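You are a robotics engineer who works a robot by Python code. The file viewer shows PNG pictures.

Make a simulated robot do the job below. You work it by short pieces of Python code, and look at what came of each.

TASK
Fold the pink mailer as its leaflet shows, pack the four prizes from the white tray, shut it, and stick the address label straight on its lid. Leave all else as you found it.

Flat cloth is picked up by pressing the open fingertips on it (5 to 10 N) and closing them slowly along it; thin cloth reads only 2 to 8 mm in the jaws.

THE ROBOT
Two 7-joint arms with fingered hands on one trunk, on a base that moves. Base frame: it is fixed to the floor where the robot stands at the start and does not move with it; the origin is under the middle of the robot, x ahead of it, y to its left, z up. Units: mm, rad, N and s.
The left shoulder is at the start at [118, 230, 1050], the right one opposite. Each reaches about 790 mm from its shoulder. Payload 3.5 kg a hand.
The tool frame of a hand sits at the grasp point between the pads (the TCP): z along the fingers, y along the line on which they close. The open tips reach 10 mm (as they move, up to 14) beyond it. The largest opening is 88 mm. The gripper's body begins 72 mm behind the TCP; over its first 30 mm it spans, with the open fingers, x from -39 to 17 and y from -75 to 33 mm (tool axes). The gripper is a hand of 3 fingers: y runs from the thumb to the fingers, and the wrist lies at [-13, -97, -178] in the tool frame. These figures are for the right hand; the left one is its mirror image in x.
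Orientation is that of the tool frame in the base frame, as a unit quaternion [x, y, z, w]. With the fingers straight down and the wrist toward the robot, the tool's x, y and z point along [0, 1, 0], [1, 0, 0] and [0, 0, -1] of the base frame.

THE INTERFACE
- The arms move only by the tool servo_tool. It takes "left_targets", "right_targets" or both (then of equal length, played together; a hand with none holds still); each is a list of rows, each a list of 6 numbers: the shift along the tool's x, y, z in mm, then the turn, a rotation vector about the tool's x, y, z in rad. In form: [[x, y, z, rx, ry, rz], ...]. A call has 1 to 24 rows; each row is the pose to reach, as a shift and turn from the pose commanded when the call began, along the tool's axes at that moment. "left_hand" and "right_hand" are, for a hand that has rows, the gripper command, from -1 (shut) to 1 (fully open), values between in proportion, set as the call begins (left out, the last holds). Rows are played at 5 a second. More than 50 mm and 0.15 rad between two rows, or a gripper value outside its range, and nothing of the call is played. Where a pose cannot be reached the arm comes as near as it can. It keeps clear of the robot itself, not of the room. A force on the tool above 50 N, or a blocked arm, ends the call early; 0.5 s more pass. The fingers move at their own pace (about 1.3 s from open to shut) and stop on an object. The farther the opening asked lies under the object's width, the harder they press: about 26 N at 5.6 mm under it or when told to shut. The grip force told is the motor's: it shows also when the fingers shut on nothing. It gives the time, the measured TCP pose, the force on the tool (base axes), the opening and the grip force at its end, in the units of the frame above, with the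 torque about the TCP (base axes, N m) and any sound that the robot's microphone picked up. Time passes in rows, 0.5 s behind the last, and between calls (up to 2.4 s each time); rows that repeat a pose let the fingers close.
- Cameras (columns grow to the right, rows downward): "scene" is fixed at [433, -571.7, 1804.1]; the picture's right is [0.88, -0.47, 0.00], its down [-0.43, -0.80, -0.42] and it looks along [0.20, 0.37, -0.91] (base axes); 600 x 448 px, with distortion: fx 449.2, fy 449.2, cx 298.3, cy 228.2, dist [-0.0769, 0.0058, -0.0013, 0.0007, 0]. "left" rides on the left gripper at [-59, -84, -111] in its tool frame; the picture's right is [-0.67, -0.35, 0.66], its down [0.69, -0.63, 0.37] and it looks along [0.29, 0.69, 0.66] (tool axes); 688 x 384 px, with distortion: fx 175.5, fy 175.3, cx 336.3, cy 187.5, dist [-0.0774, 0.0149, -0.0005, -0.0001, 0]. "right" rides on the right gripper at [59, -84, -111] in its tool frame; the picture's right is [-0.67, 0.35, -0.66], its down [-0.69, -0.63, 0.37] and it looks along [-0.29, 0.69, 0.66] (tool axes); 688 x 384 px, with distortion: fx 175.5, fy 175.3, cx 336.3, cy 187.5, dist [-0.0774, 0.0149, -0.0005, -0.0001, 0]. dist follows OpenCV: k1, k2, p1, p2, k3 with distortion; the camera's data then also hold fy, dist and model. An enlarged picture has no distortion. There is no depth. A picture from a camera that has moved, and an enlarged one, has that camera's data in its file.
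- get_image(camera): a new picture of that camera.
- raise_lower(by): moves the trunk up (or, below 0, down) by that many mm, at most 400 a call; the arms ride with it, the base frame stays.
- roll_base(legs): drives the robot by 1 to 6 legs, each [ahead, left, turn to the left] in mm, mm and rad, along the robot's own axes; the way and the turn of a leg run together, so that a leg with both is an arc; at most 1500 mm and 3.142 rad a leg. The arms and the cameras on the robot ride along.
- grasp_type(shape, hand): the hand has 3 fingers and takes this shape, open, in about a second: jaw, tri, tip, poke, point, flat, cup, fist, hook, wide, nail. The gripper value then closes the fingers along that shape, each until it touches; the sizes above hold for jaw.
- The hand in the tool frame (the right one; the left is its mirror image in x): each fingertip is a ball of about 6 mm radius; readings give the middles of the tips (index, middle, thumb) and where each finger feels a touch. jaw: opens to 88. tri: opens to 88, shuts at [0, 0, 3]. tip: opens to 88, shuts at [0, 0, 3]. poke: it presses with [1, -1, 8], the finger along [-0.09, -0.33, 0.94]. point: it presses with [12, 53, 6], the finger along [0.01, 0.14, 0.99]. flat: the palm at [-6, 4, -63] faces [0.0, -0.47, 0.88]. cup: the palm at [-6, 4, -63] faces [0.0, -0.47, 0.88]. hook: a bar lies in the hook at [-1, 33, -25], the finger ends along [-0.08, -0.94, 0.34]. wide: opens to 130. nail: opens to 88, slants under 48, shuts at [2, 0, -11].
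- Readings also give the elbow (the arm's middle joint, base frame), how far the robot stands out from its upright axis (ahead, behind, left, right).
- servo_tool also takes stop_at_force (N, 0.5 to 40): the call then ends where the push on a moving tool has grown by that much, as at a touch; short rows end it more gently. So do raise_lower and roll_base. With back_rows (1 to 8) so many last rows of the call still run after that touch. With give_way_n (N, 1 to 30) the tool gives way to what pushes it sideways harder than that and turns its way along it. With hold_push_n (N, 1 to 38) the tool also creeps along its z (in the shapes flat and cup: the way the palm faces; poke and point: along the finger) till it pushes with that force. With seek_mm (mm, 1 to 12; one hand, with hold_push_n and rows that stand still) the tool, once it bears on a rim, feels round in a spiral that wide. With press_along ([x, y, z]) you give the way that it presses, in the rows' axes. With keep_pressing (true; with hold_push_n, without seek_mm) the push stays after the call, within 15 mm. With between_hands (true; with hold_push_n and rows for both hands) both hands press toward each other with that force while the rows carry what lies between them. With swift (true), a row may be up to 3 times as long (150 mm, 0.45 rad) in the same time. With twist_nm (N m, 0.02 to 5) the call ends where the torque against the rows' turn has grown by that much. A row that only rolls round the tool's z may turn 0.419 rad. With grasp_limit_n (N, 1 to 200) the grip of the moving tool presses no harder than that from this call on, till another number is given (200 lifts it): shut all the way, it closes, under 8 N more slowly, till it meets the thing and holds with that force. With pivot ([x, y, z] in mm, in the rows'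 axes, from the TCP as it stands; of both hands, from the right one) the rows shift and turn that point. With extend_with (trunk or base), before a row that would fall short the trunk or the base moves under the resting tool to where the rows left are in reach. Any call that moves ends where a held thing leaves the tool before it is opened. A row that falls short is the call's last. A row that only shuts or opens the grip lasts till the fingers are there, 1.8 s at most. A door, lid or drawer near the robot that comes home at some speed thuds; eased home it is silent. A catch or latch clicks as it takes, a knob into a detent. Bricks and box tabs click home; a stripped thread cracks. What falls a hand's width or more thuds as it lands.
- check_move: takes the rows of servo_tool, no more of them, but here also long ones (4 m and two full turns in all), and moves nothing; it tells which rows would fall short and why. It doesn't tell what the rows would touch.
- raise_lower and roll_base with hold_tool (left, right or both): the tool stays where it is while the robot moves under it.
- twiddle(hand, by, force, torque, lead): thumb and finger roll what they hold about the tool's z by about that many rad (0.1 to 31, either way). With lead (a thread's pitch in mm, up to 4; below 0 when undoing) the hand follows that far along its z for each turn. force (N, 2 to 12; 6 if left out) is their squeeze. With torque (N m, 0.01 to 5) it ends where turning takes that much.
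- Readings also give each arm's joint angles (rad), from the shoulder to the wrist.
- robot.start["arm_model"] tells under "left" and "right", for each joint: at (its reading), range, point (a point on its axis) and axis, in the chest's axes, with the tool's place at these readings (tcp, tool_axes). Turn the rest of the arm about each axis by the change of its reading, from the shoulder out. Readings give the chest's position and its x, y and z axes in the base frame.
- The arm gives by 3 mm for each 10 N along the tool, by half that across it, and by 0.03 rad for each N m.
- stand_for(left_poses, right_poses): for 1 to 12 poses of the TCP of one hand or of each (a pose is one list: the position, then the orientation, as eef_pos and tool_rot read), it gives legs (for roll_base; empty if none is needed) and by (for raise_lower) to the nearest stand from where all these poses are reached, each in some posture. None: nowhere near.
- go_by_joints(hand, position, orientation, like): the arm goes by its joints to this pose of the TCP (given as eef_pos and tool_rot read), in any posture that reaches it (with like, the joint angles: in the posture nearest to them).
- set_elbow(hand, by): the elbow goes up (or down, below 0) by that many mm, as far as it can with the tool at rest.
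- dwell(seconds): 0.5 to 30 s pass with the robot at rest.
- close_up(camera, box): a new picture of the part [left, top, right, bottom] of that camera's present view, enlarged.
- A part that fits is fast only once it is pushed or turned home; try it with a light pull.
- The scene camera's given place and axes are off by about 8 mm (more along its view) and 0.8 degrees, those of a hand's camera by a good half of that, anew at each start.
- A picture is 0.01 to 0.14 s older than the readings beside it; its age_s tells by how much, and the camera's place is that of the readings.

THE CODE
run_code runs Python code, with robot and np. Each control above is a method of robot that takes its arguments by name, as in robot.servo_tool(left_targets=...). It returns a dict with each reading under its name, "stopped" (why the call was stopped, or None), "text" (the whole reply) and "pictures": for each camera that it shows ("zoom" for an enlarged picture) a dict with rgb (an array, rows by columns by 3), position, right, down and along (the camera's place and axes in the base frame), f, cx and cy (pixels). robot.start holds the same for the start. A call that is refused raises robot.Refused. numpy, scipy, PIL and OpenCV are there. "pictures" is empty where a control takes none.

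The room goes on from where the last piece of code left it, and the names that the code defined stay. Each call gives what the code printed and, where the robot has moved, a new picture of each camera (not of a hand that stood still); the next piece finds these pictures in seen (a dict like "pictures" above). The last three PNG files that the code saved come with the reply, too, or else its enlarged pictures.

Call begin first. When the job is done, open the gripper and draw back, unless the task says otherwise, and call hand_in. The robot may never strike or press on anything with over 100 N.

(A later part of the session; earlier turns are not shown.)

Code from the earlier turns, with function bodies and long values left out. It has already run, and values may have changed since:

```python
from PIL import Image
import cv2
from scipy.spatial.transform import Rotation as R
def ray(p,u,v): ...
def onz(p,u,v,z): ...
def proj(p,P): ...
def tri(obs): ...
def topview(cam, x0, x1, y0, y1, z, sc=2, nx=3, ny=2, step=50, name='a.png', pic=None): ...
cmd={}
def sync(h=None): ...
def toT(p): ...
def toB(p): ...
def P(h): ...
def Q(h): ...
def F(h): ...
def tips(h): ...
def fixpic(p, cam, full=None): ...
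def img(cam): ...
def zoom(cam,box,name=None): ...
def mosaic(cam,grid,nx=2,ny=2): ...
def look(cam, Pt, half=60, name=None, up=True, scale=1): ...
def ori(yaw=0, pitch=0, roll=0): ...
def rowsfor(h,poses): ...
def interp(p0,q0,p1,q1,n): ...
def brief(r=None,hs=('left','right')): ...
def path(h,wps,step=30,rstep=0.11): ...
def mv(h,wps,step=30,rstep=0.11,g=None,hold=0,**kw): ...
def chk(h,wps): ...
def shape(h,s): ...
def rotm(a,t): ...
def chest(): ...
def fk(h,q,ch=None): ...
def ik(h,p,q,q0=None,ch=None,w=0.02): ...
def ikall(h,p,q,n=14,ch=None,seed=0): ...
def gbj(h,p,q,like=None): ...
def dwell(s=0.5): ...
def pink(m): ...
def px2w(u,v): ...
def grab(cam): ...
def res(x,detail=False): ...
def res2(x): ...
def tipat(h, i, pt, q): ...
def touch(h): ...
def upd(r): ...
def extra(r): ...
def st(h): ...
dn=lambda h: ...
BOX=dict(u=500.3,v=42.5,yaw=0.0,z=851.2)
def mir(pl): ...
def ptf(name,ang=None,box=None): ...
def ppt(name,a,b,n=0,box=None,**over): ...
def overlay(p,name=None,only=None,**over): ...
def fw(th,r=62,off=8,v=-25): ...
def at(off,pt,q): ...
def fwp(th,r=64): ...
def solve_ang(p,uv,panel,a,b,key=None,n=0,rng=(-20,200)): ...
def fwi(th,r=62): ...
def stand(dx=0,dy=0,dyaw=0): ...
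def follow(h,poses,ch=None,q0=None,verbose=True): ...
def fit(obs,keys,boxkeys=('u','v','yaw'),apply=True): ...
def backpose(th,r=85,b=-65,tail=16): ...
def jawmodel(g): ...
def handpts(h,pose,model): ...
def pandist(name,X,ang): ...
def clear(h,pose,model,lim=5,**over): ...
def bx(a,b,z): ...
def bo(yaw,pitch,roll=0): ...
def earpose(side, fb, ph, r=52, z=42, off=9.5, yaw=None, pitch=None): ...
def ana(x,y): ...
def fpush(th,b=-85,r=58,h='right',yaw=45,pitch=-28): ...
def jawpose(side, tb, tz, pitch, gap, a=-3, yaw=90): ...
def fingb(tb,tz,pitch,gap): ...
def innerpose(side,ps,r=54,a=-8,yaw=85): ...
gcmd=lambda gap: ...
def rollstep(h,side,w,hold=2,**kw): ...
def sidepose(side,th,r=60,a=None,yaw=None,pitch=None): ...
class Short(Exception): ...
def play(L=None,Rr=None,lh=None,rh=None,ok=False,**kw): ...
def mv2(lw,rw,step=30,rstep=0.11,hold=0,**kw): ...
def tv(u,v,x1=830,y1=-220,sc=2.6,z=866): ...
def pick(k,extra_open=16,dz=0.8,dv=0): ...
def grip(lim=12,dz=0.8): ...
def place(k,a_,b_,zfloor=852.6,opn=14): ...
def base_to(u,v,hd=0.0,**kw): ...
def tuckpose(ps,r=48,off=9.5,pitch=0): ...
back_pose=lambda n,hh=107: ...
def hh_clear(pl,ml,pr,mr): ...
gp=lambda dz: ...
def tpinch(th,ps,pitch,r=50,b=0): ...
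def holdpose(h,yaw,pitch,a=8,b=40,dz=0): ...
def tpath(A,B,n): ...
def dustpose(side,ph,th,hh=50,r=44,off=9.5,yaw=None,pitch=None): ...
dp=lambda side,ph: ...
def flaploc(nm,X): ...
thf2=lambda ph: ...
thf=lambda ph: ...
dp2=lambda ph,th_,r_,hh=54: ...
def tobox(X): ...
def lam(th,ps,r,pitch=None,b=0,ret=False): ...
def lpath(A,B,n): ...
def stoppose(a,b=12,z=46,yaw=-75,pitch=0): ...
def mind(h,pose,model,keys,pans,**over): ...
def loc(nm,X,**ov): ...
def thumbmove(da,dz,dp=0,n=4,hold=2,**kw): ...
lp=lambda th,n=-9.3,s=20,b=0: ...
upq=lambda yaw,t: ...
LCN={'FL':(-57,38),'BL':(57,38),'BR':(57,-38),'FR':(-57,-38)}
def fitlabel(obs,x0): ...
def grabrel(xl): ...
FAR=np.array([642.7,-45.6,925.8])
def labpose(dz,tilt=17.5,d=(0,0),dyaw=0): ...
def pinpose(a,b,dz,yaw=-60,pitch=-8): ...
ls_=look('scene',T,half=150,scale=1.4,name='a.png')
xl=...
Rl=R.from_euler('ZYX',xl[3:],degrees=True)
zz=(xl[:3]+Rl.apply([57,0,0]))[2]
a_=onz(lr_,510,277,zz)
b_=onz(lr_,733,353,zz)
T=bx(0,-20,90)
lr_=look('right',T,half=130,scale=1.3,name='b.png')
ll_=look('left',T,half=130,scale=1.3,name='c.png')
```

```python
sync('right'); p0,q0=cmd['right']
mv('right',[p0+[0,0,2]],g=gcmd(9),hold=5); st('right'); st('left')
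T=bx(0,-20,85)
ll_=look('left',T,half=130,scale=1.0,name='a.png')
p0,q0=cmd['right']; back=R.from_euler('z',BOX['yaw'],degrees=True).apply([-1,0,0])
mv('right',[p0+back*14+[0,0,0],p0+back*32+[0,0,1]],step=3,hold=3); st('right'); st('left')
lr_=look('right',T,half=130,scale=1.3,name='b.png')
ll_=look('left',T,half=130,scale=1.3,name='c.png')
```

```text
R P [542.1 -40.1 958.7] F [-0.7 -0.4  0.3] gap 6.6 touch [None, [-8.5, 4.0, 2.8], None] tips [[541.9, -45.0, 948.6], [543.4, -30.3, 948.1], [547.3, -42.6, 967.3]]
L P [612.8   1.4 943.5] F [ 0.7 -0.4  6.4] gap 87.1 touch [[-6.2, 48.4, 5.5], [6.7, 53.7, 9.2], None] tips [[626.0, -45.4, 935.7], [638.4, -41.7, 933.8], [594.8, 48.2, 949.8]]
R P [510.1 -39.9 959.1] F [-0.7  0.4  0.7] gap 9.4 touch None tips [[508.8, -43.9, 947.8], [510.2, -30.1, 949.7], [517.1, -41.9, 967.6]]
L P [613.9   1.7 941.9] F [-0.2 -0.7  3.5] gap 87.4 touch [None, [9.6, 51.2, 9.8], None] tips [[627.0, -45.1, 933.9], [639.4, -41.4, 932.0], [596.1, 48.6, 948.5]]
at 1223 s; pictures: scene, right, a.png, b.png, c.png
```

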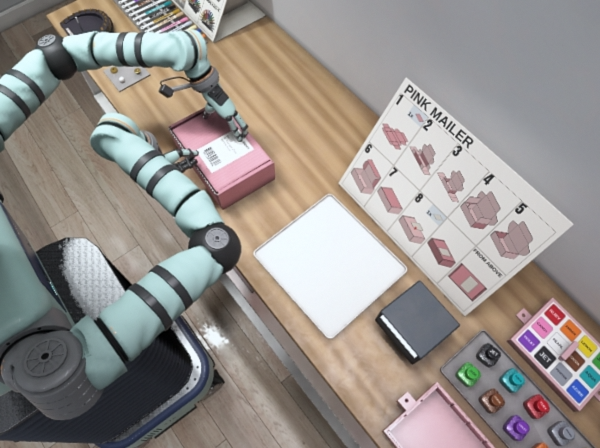

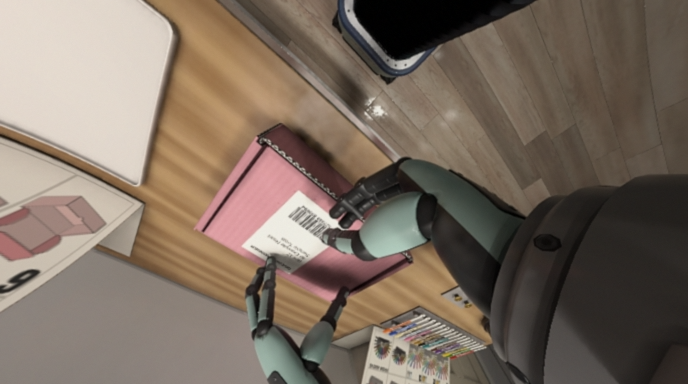

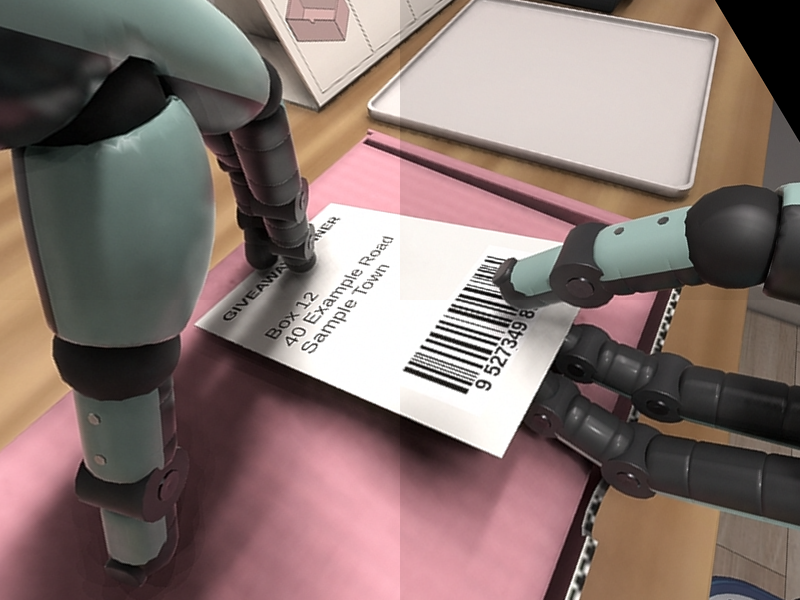

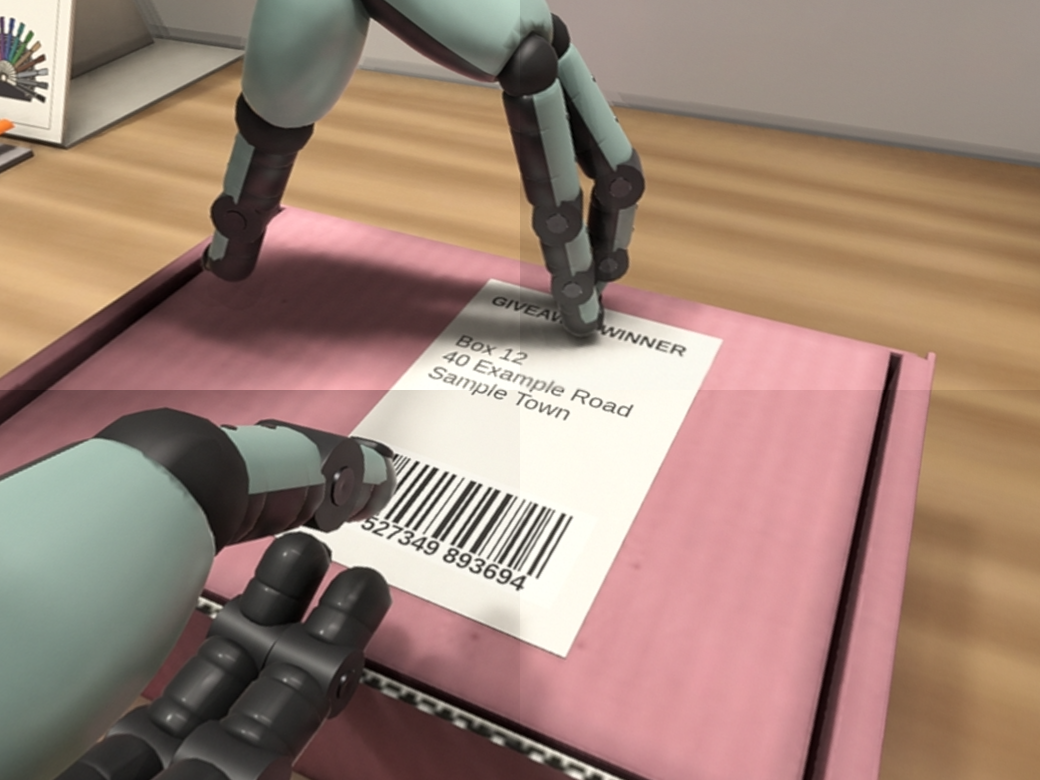

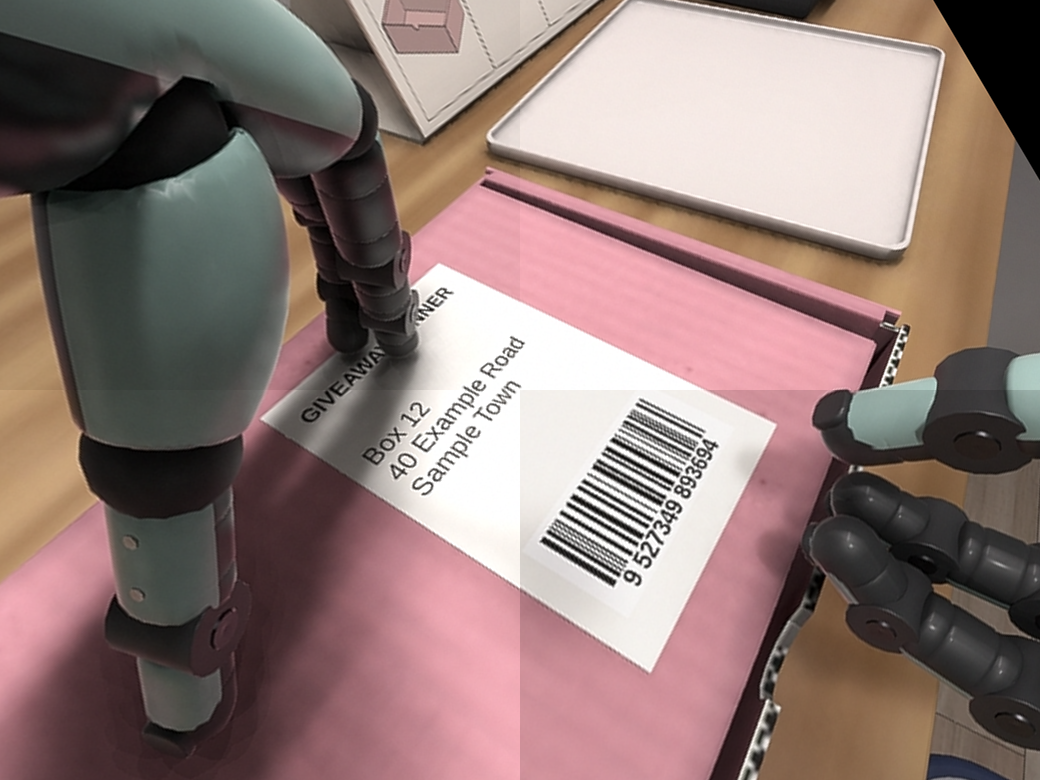

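```python
sync('left'); p0,q0=cmd['left']; mv('left',[p0+[0,0,20]],step=10); mv('left',[p0+[-10,70,60]],step=20)
p0,q0=cmd['right']; mv('right',[p0+[-15,-20,50],(np.array([490,-300,1060.]),upq(5,25))],step=20)
m=topview('scene',490,690,-160,120,923.5,sc=4,nx=1,ny=1,step=0,name='a.png')
def measure(m,x1=690,y1=120,sc=4):
    a=m.astype(float); mask=((a.min(2)>175)&((a[...,0]-a[...,1])<22)).astype(np.uint8)
    mask=cv2.morphologyEx(mask,cv2.MORPH_CLOSE,np.ones((9,9),np.uint8))
    cs,_=cv2.findContours(mask,cv2.RETR_EXTERNAL,cv2.CHAIN_APPROX_NONE); c=max(cs,key=cv2.contourArea)[:,0].astype(float)
    (cx,cy),(w,h),an=cv2.minAreaRect(c.astype(np.float32)); print('centre',round(x1-cy/sc,1),round(y1-cx/sc,1),'size',round(w/sc,1),round(h/sc,1),'angle',round(an,2))
    for nm,sel,ax in (('back',(c[:,1]<cy-200)&(abs(c[:,0]-cx)<120),0),('front',(c[:,1]>cy+200)&(abs(c[:,0]-cx)<120),0),('left',(c[:,0]<cx-120)&(abs(c[:,1]-cy)<190),1),('right',(c[:,0]>cx+120)&(abs(c[:,1]-cy)<190),1)):
        k=np.polyfit(c[sel,ax],c[sel,1-ax],1)[0]; print(nm,'yaw',round(np.degrees(np.arctan(k))*(-1 if ax==0 else 1),2))
measure(m)
```

```text
centre 586.4 -42.1 size 76.7 116.4 angle 2.95
back yaw -3.94
front yaw -3.99
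left yaw -2.77
right yaw -2.89
at 1230 s; pictures: scene, right, left, a.png
```

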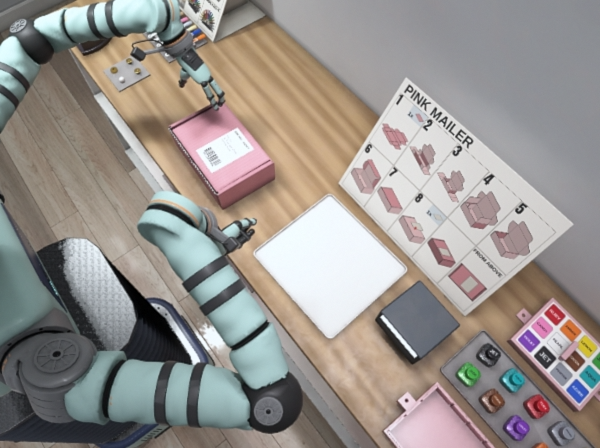

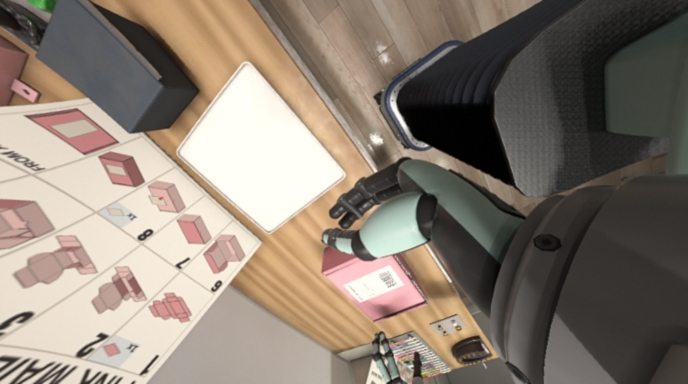

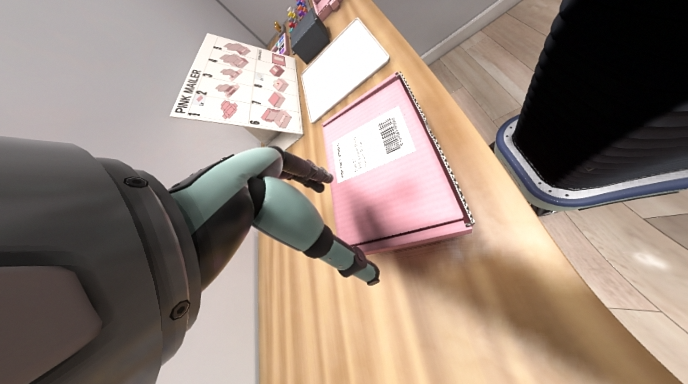

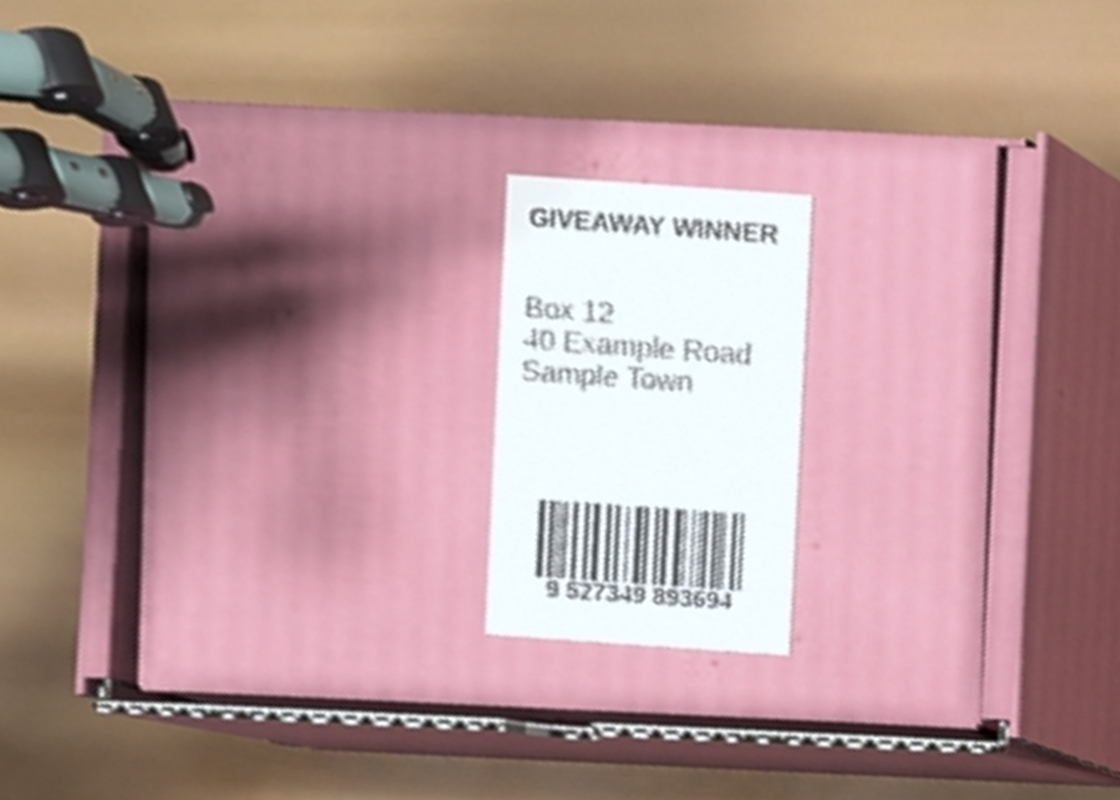

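```python
def presspt(a,b,f=10):
    mv('left',[pinpose(a,b,14,-66)],step=20); mv('left',[pinpose(a,b,3,-66)],step=5)
    r=mv('left',[None],hold=13,hold_push_n=f,press_along=dn('left'))
    print((a,b),tobox(tips('left')[:2]).round(1).tolist(),F('left').round(1),[t is not None for t in (touch('left') or [])])
    sync('left'); p0,q0=cmd['left']; mv('left',[p0+[0,0,16]],step=10)
presspt(0,-20,12)
mv('left',[pinpose(0,90,50,-66)],step=25)
m=topview('scene',490,690,-160,120,923.5,sc=4,nx=1,ny=1,step=0,name='a.png'); measure(m)
for a,b in [(-40,-20),(-40,-44),(-40,4),(0,4),(0,-44),(40,-44),(40,-20),(40,4)]: presspt(a,b)
mv('left',[pinpose(0,130,60,-66)],step=25)
m=topview('scene',490,690,-160,120,923.5,sc=4,nx=1,ny=1,step=0,name='b.png'); measure(m)
```

```text
(0, -20) [[-5.6, -22.4, 80.9], [6.5, -18.0, 79.1]] [-1.1  2.6 11.5] [False, True, False]
centre 586.4 -42.1 size 76.8 116.5 angle 2.91
back yaw -4.03
front yaw -3.93
left yaw -2.76
right yaw -2.88
(-40, -20) [[-46.9, -20.7, 79.6], [-34.7, -16.3, 77.7]] [-1.1  1.1  7.8] [False, True, False]
(-40, -44) [[-46.9, -46.3, 79.2], [-34.8, -40.9, 75.8]] [-0.5  1.8  9.8] [False, True, False]
(-40, 4) [[-47.2, 1.6, 79.1], [-34.9, 6.0, 76.4]] [-0.8  1.8 10.3] [False, True, False]
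(0, 4) [[-7.4, 2.8, 80.6], [4.5, 8.8, 77.8]] [-1.5  2.9 10.7] [False, True, False]
(0, -44) [[-6.2, -46.8, 80.0], [6.4, -42.0, 78.8]] [-1.2  2.1 10. ] [False, True, False]
(40, -44) [[31.7, -45.2, 81.8], [43.4, -39.6, 79.5]] [-2.   2.5  9.3] [False, True, False]
(40, -20) [[32.2, -25.5, 80.9], [45.0, -20.5, 78.6]] [-2.4  1.3  9.6] [False, True, False]
(40, 4) [[32.5, 1.2, 80.9], [44.7, 5.3, 79.3]] [-1.4  1.9 10.2] [False, True, False]
centre 586.5 -42.2 size 76.7 116.5 angle 2.84
back yaw -4.04
front yaw -4.0
left yaw -2.73
right yaw -2.88
at 1287 s; pictures: scene, left, a.png, b.png
```

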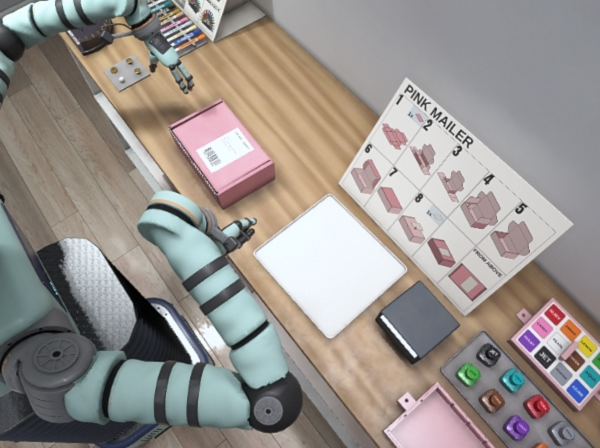

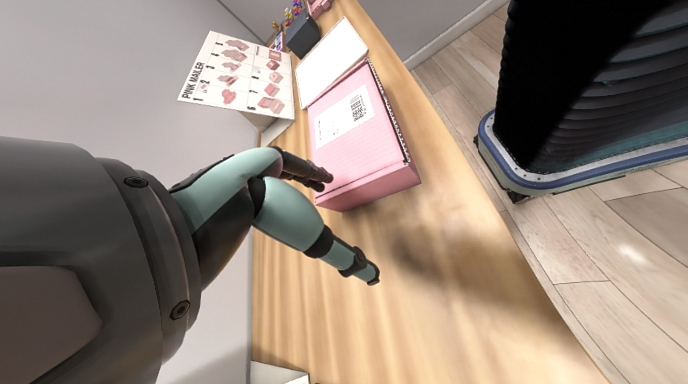

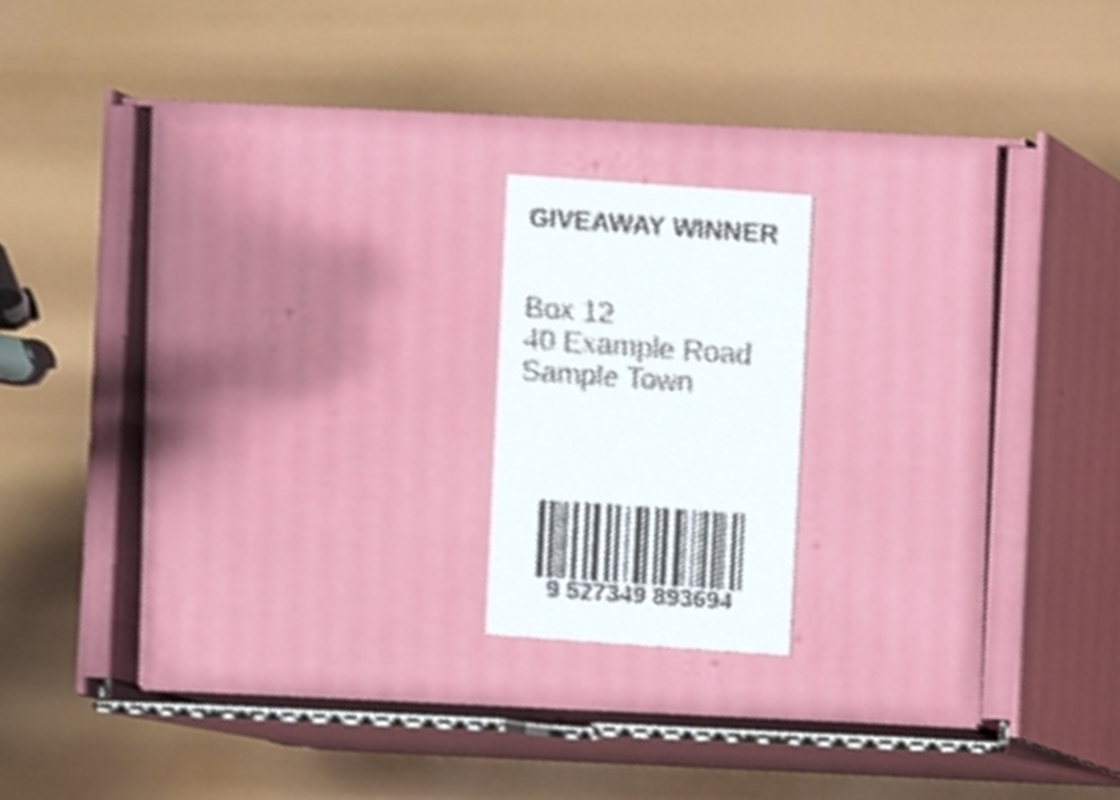

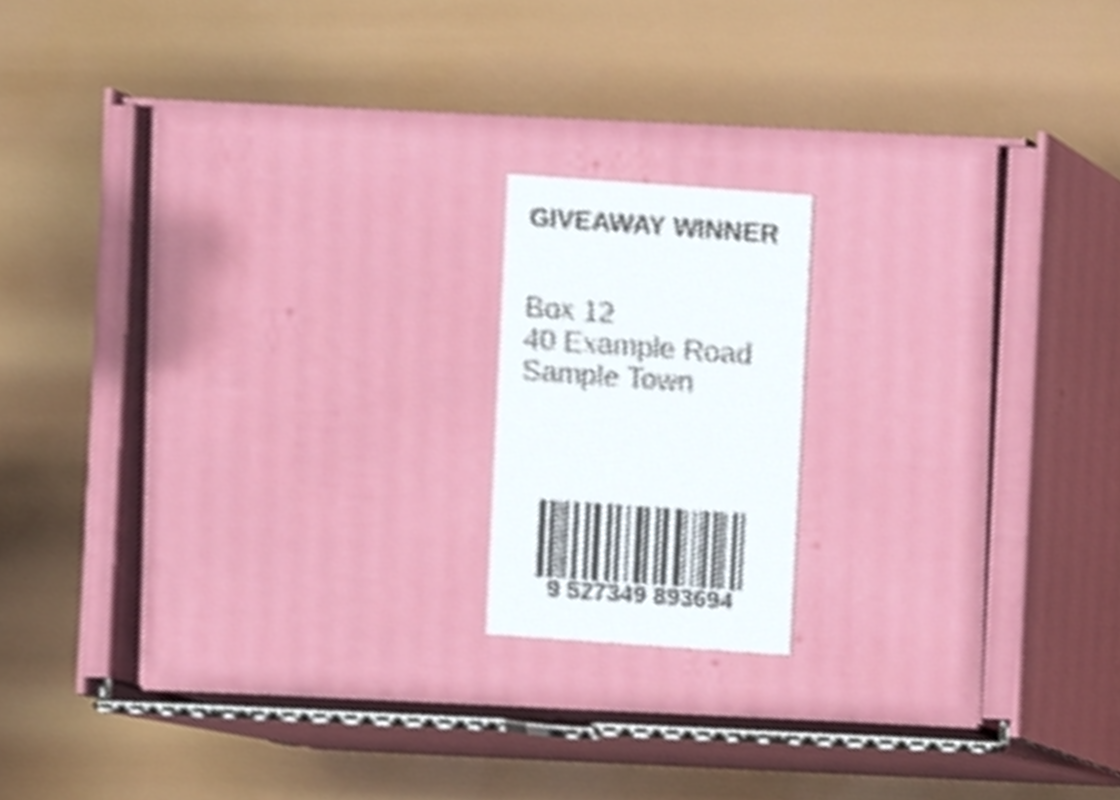

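```python
mv('left',[pinpose(-6,-16,14,-66)],step=20); mv('left',[pinpose(-6,-16,2,-66)],step=5)
mv('left',[None],hold=12,hold_push_n=3,press_along=dn('left')); st('left')
p0,q0=cmd['left']
mv('left',[p0+[0,-10,0]],step=2,hold=2,hold_push_n=3,press_along=dn('left')); st('left')
sync('left'); p0,q0=cmd['left']; mv('left',[p0+[0,0,18]],step=10)
mv('left',[pinpose(0,130,60,-66)],step=25)
m=topview('scene',490,690,-160,120,923.5,sc=4,nx=1,ny=1,step=0,name='b.png'); measure(m)
```

```text
L P [557.6   7.9 941.5] F [0.4 0.6 3. ] gap 87.9 touch [None, [12.0, 51.3, 9.9], None] tips [[571.1, -38.8, 933.5], [584.1, -35.1, 931.9], [539.2, 54.6, 948.0]]
L P [556.4  -2.4 940.5] F [-0.9  1.7  2.8] gap 87.6 touch [None, [11.9, 52.1, 9.8], None] tips [[570.0, -49.0, 932.5], [583.0, -45.4, 930.8], [538.1, 44.3, 947.0]]
centre 586.5 -42.2 size 76.7 116.6 angle 2.9
back yaw -4.06
front yaw -4.0
left yaw -2.75
right yaw -2.89
at 1297 s; pictures: scene, b.png
```

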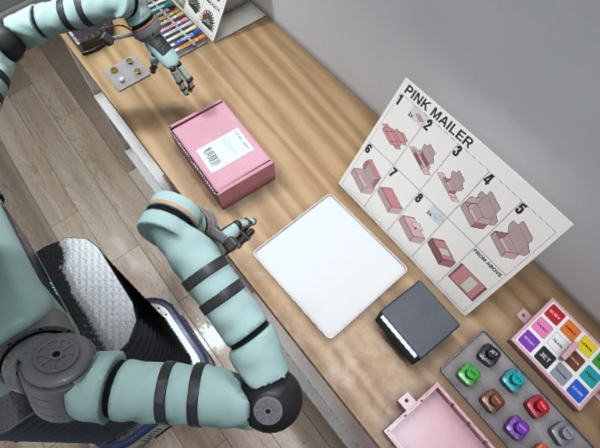

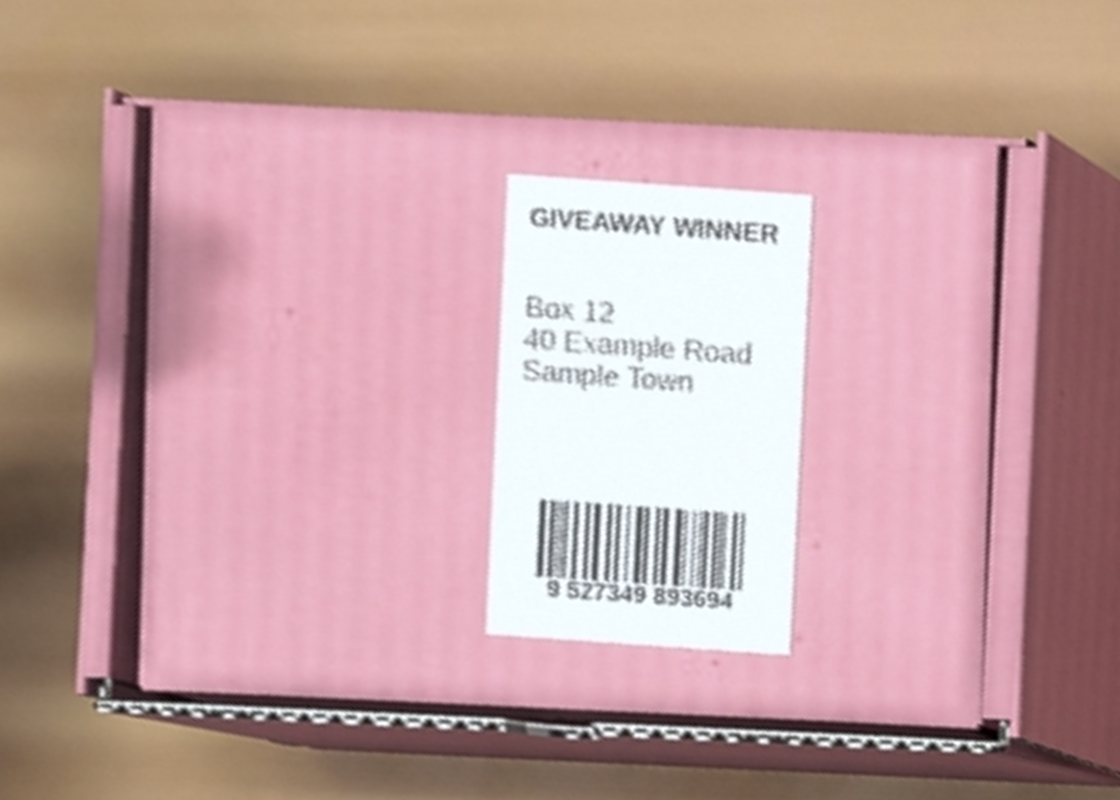

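```python
mv('left',[(np.array([420,170,1100.]),ori(-45,0))],g=1)
mv('right',[(np.array([450,-560,1130.]),upq(0,30))],g=1,grasp_limit_n=200,hold=5,ok=True)
dwell(10); brief()
s0=robot.start['pictures']['scene']['rgb']; s1=img('scene')['rgb']
Image.fromarray(np.vstack([s0,s1])).resize((900,1344),Image.BICUBIC).save('a.png')
d=np.abs(s0.astype(int)-s1.astype(int)).max(2); Image.fromarray(np.clip(d*3,0,255).astype(np.uint8)).resize((1200,896)).save('b.png')
p=look('scene',bx(0,0,50),half=190,scale=1.3,name='c.png')
```

```text
left P [ 424.2  171.2 1101.8] F [-0.7  0.8  0.1] gap 87.9 gf 0.1 err [ 1.4 -0.   0.6] j [ 1.2   2.06 -0.71  2.18  2.56 -1.17  0.07]
right P [ 453.9 -555.9 1129.4] F [ 0.5 -0.4  0.5] gap 79.6 gf 0.1 err [ 0.1  0.1 -0.1] j [ 0.35  1.55  0.54  2.05  2.54 -2.37 -1.68]
at 1314 s; pictures: scene, right, left, a.png, b.png, c.png
```

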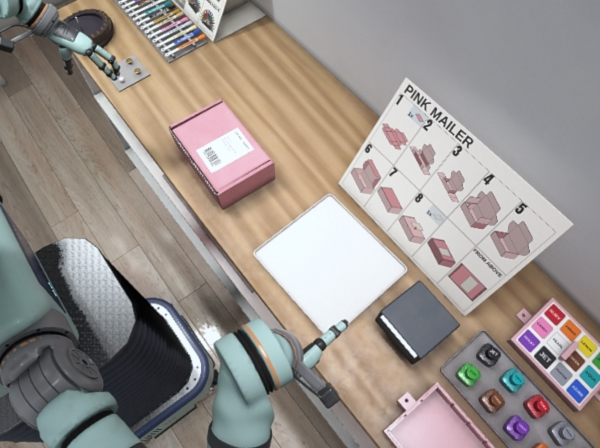

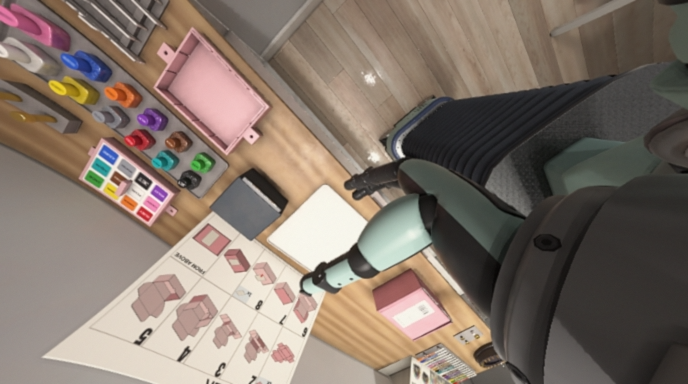

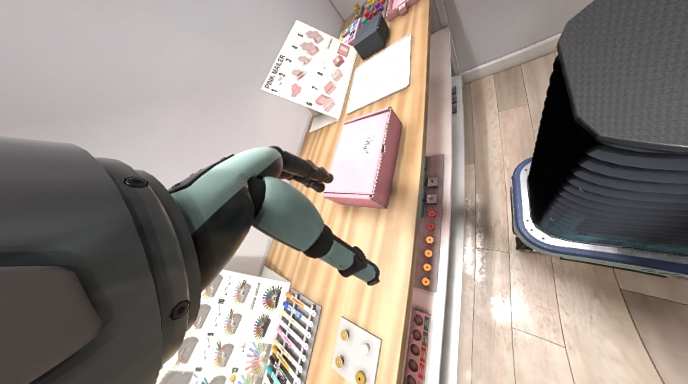

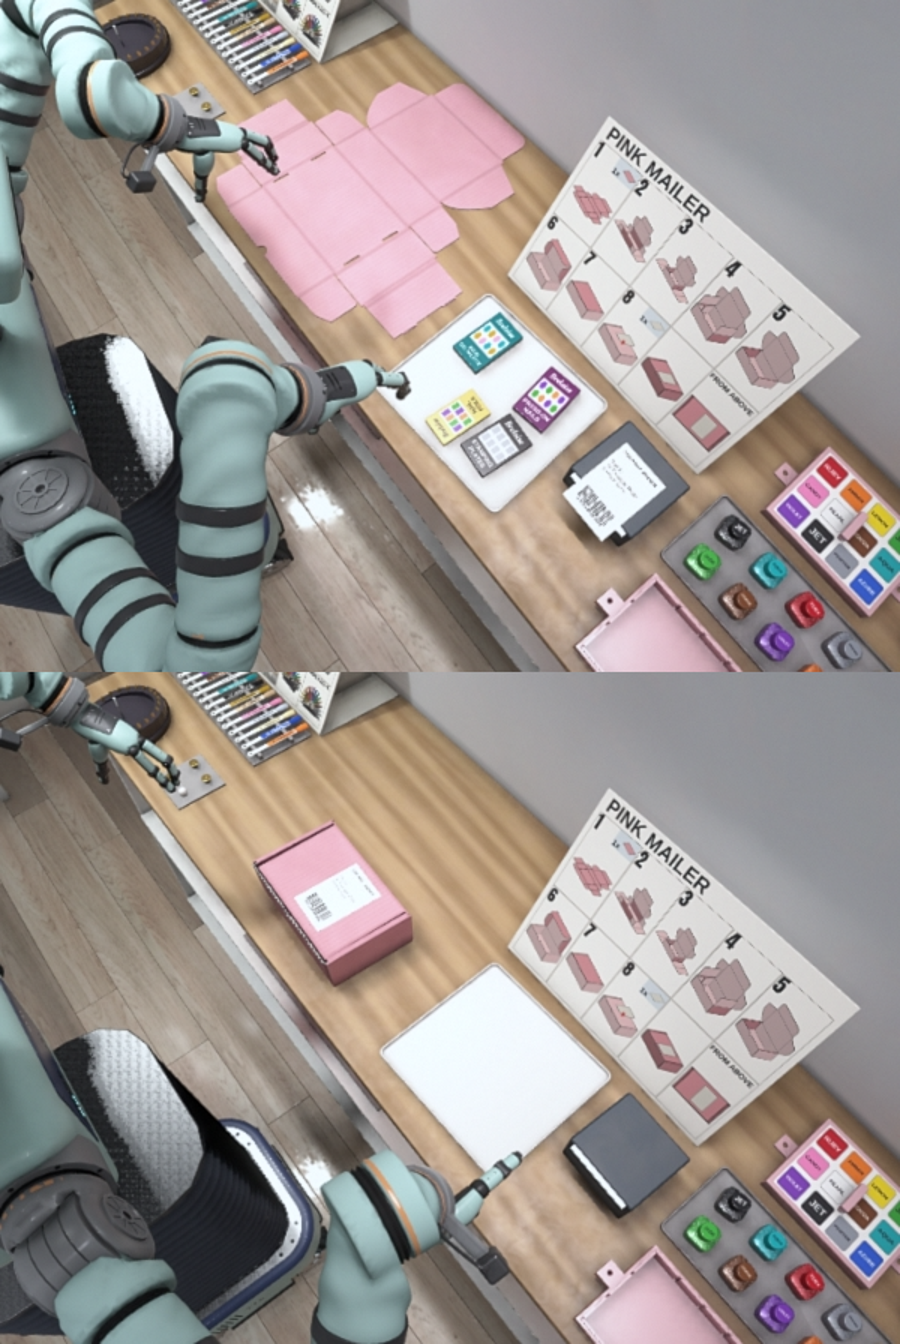

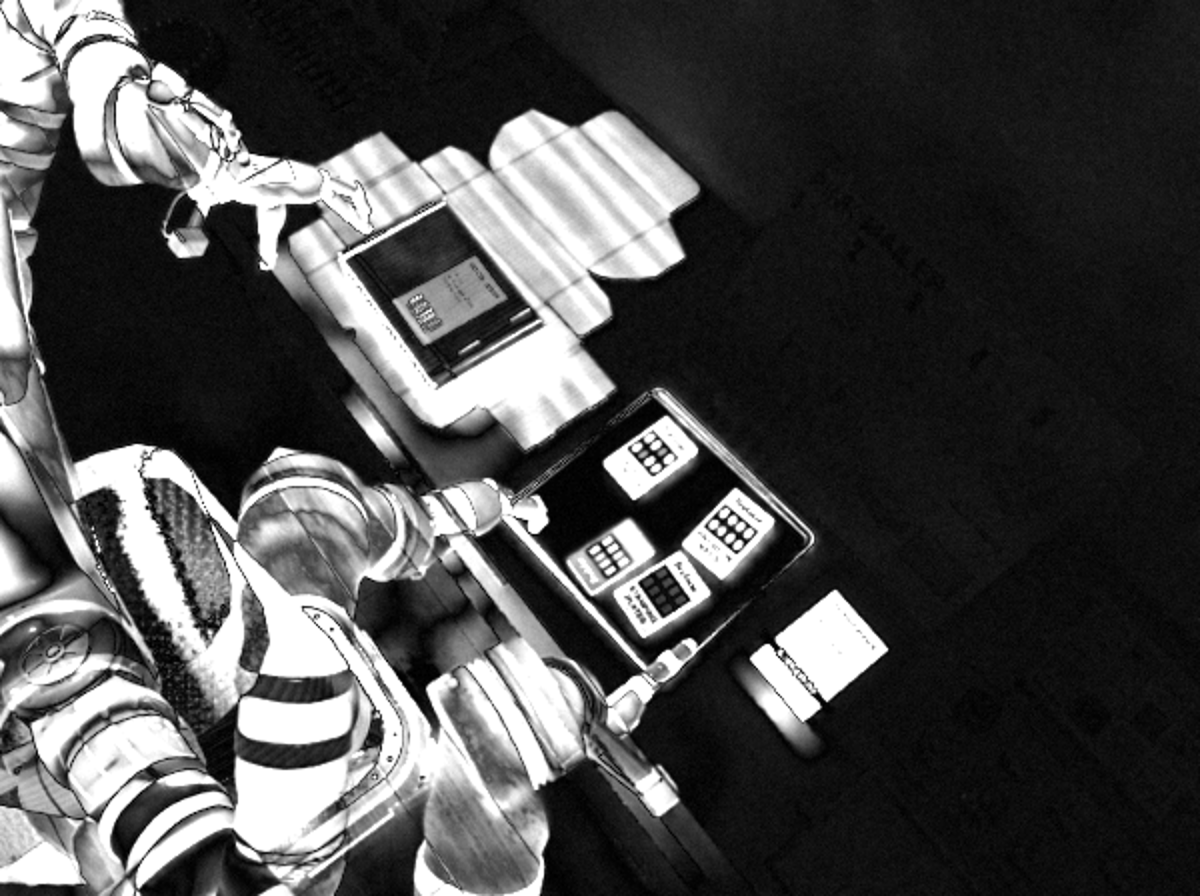

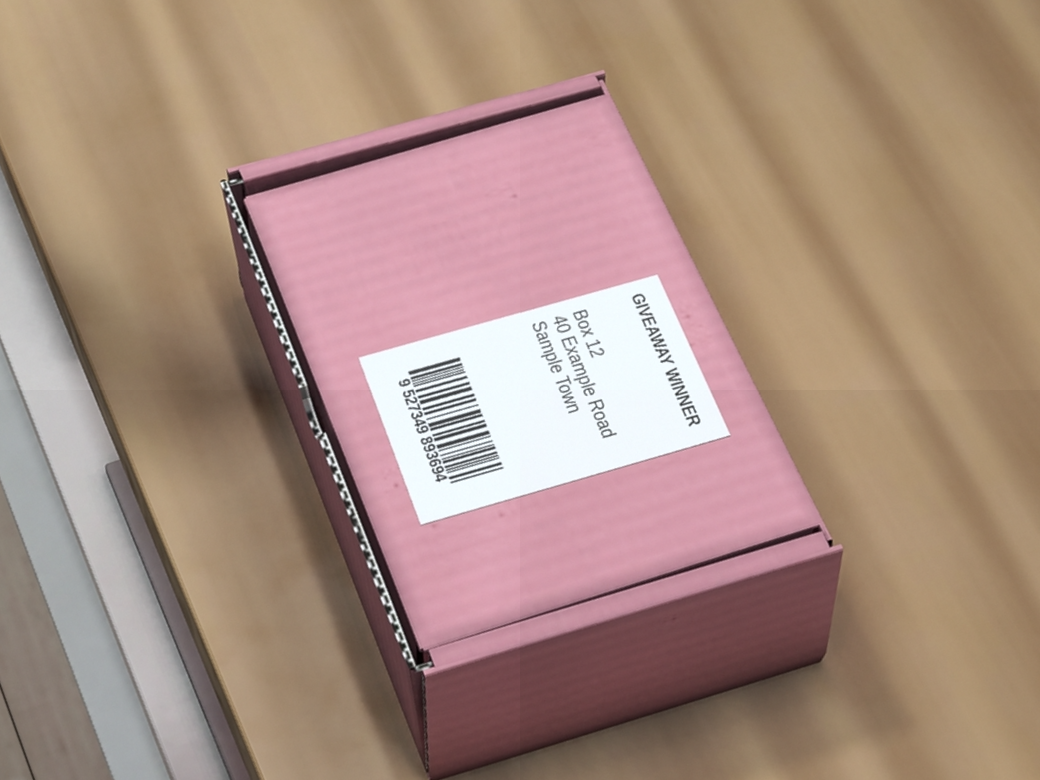

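Request:
hand_in()

```text
Handed in.
```

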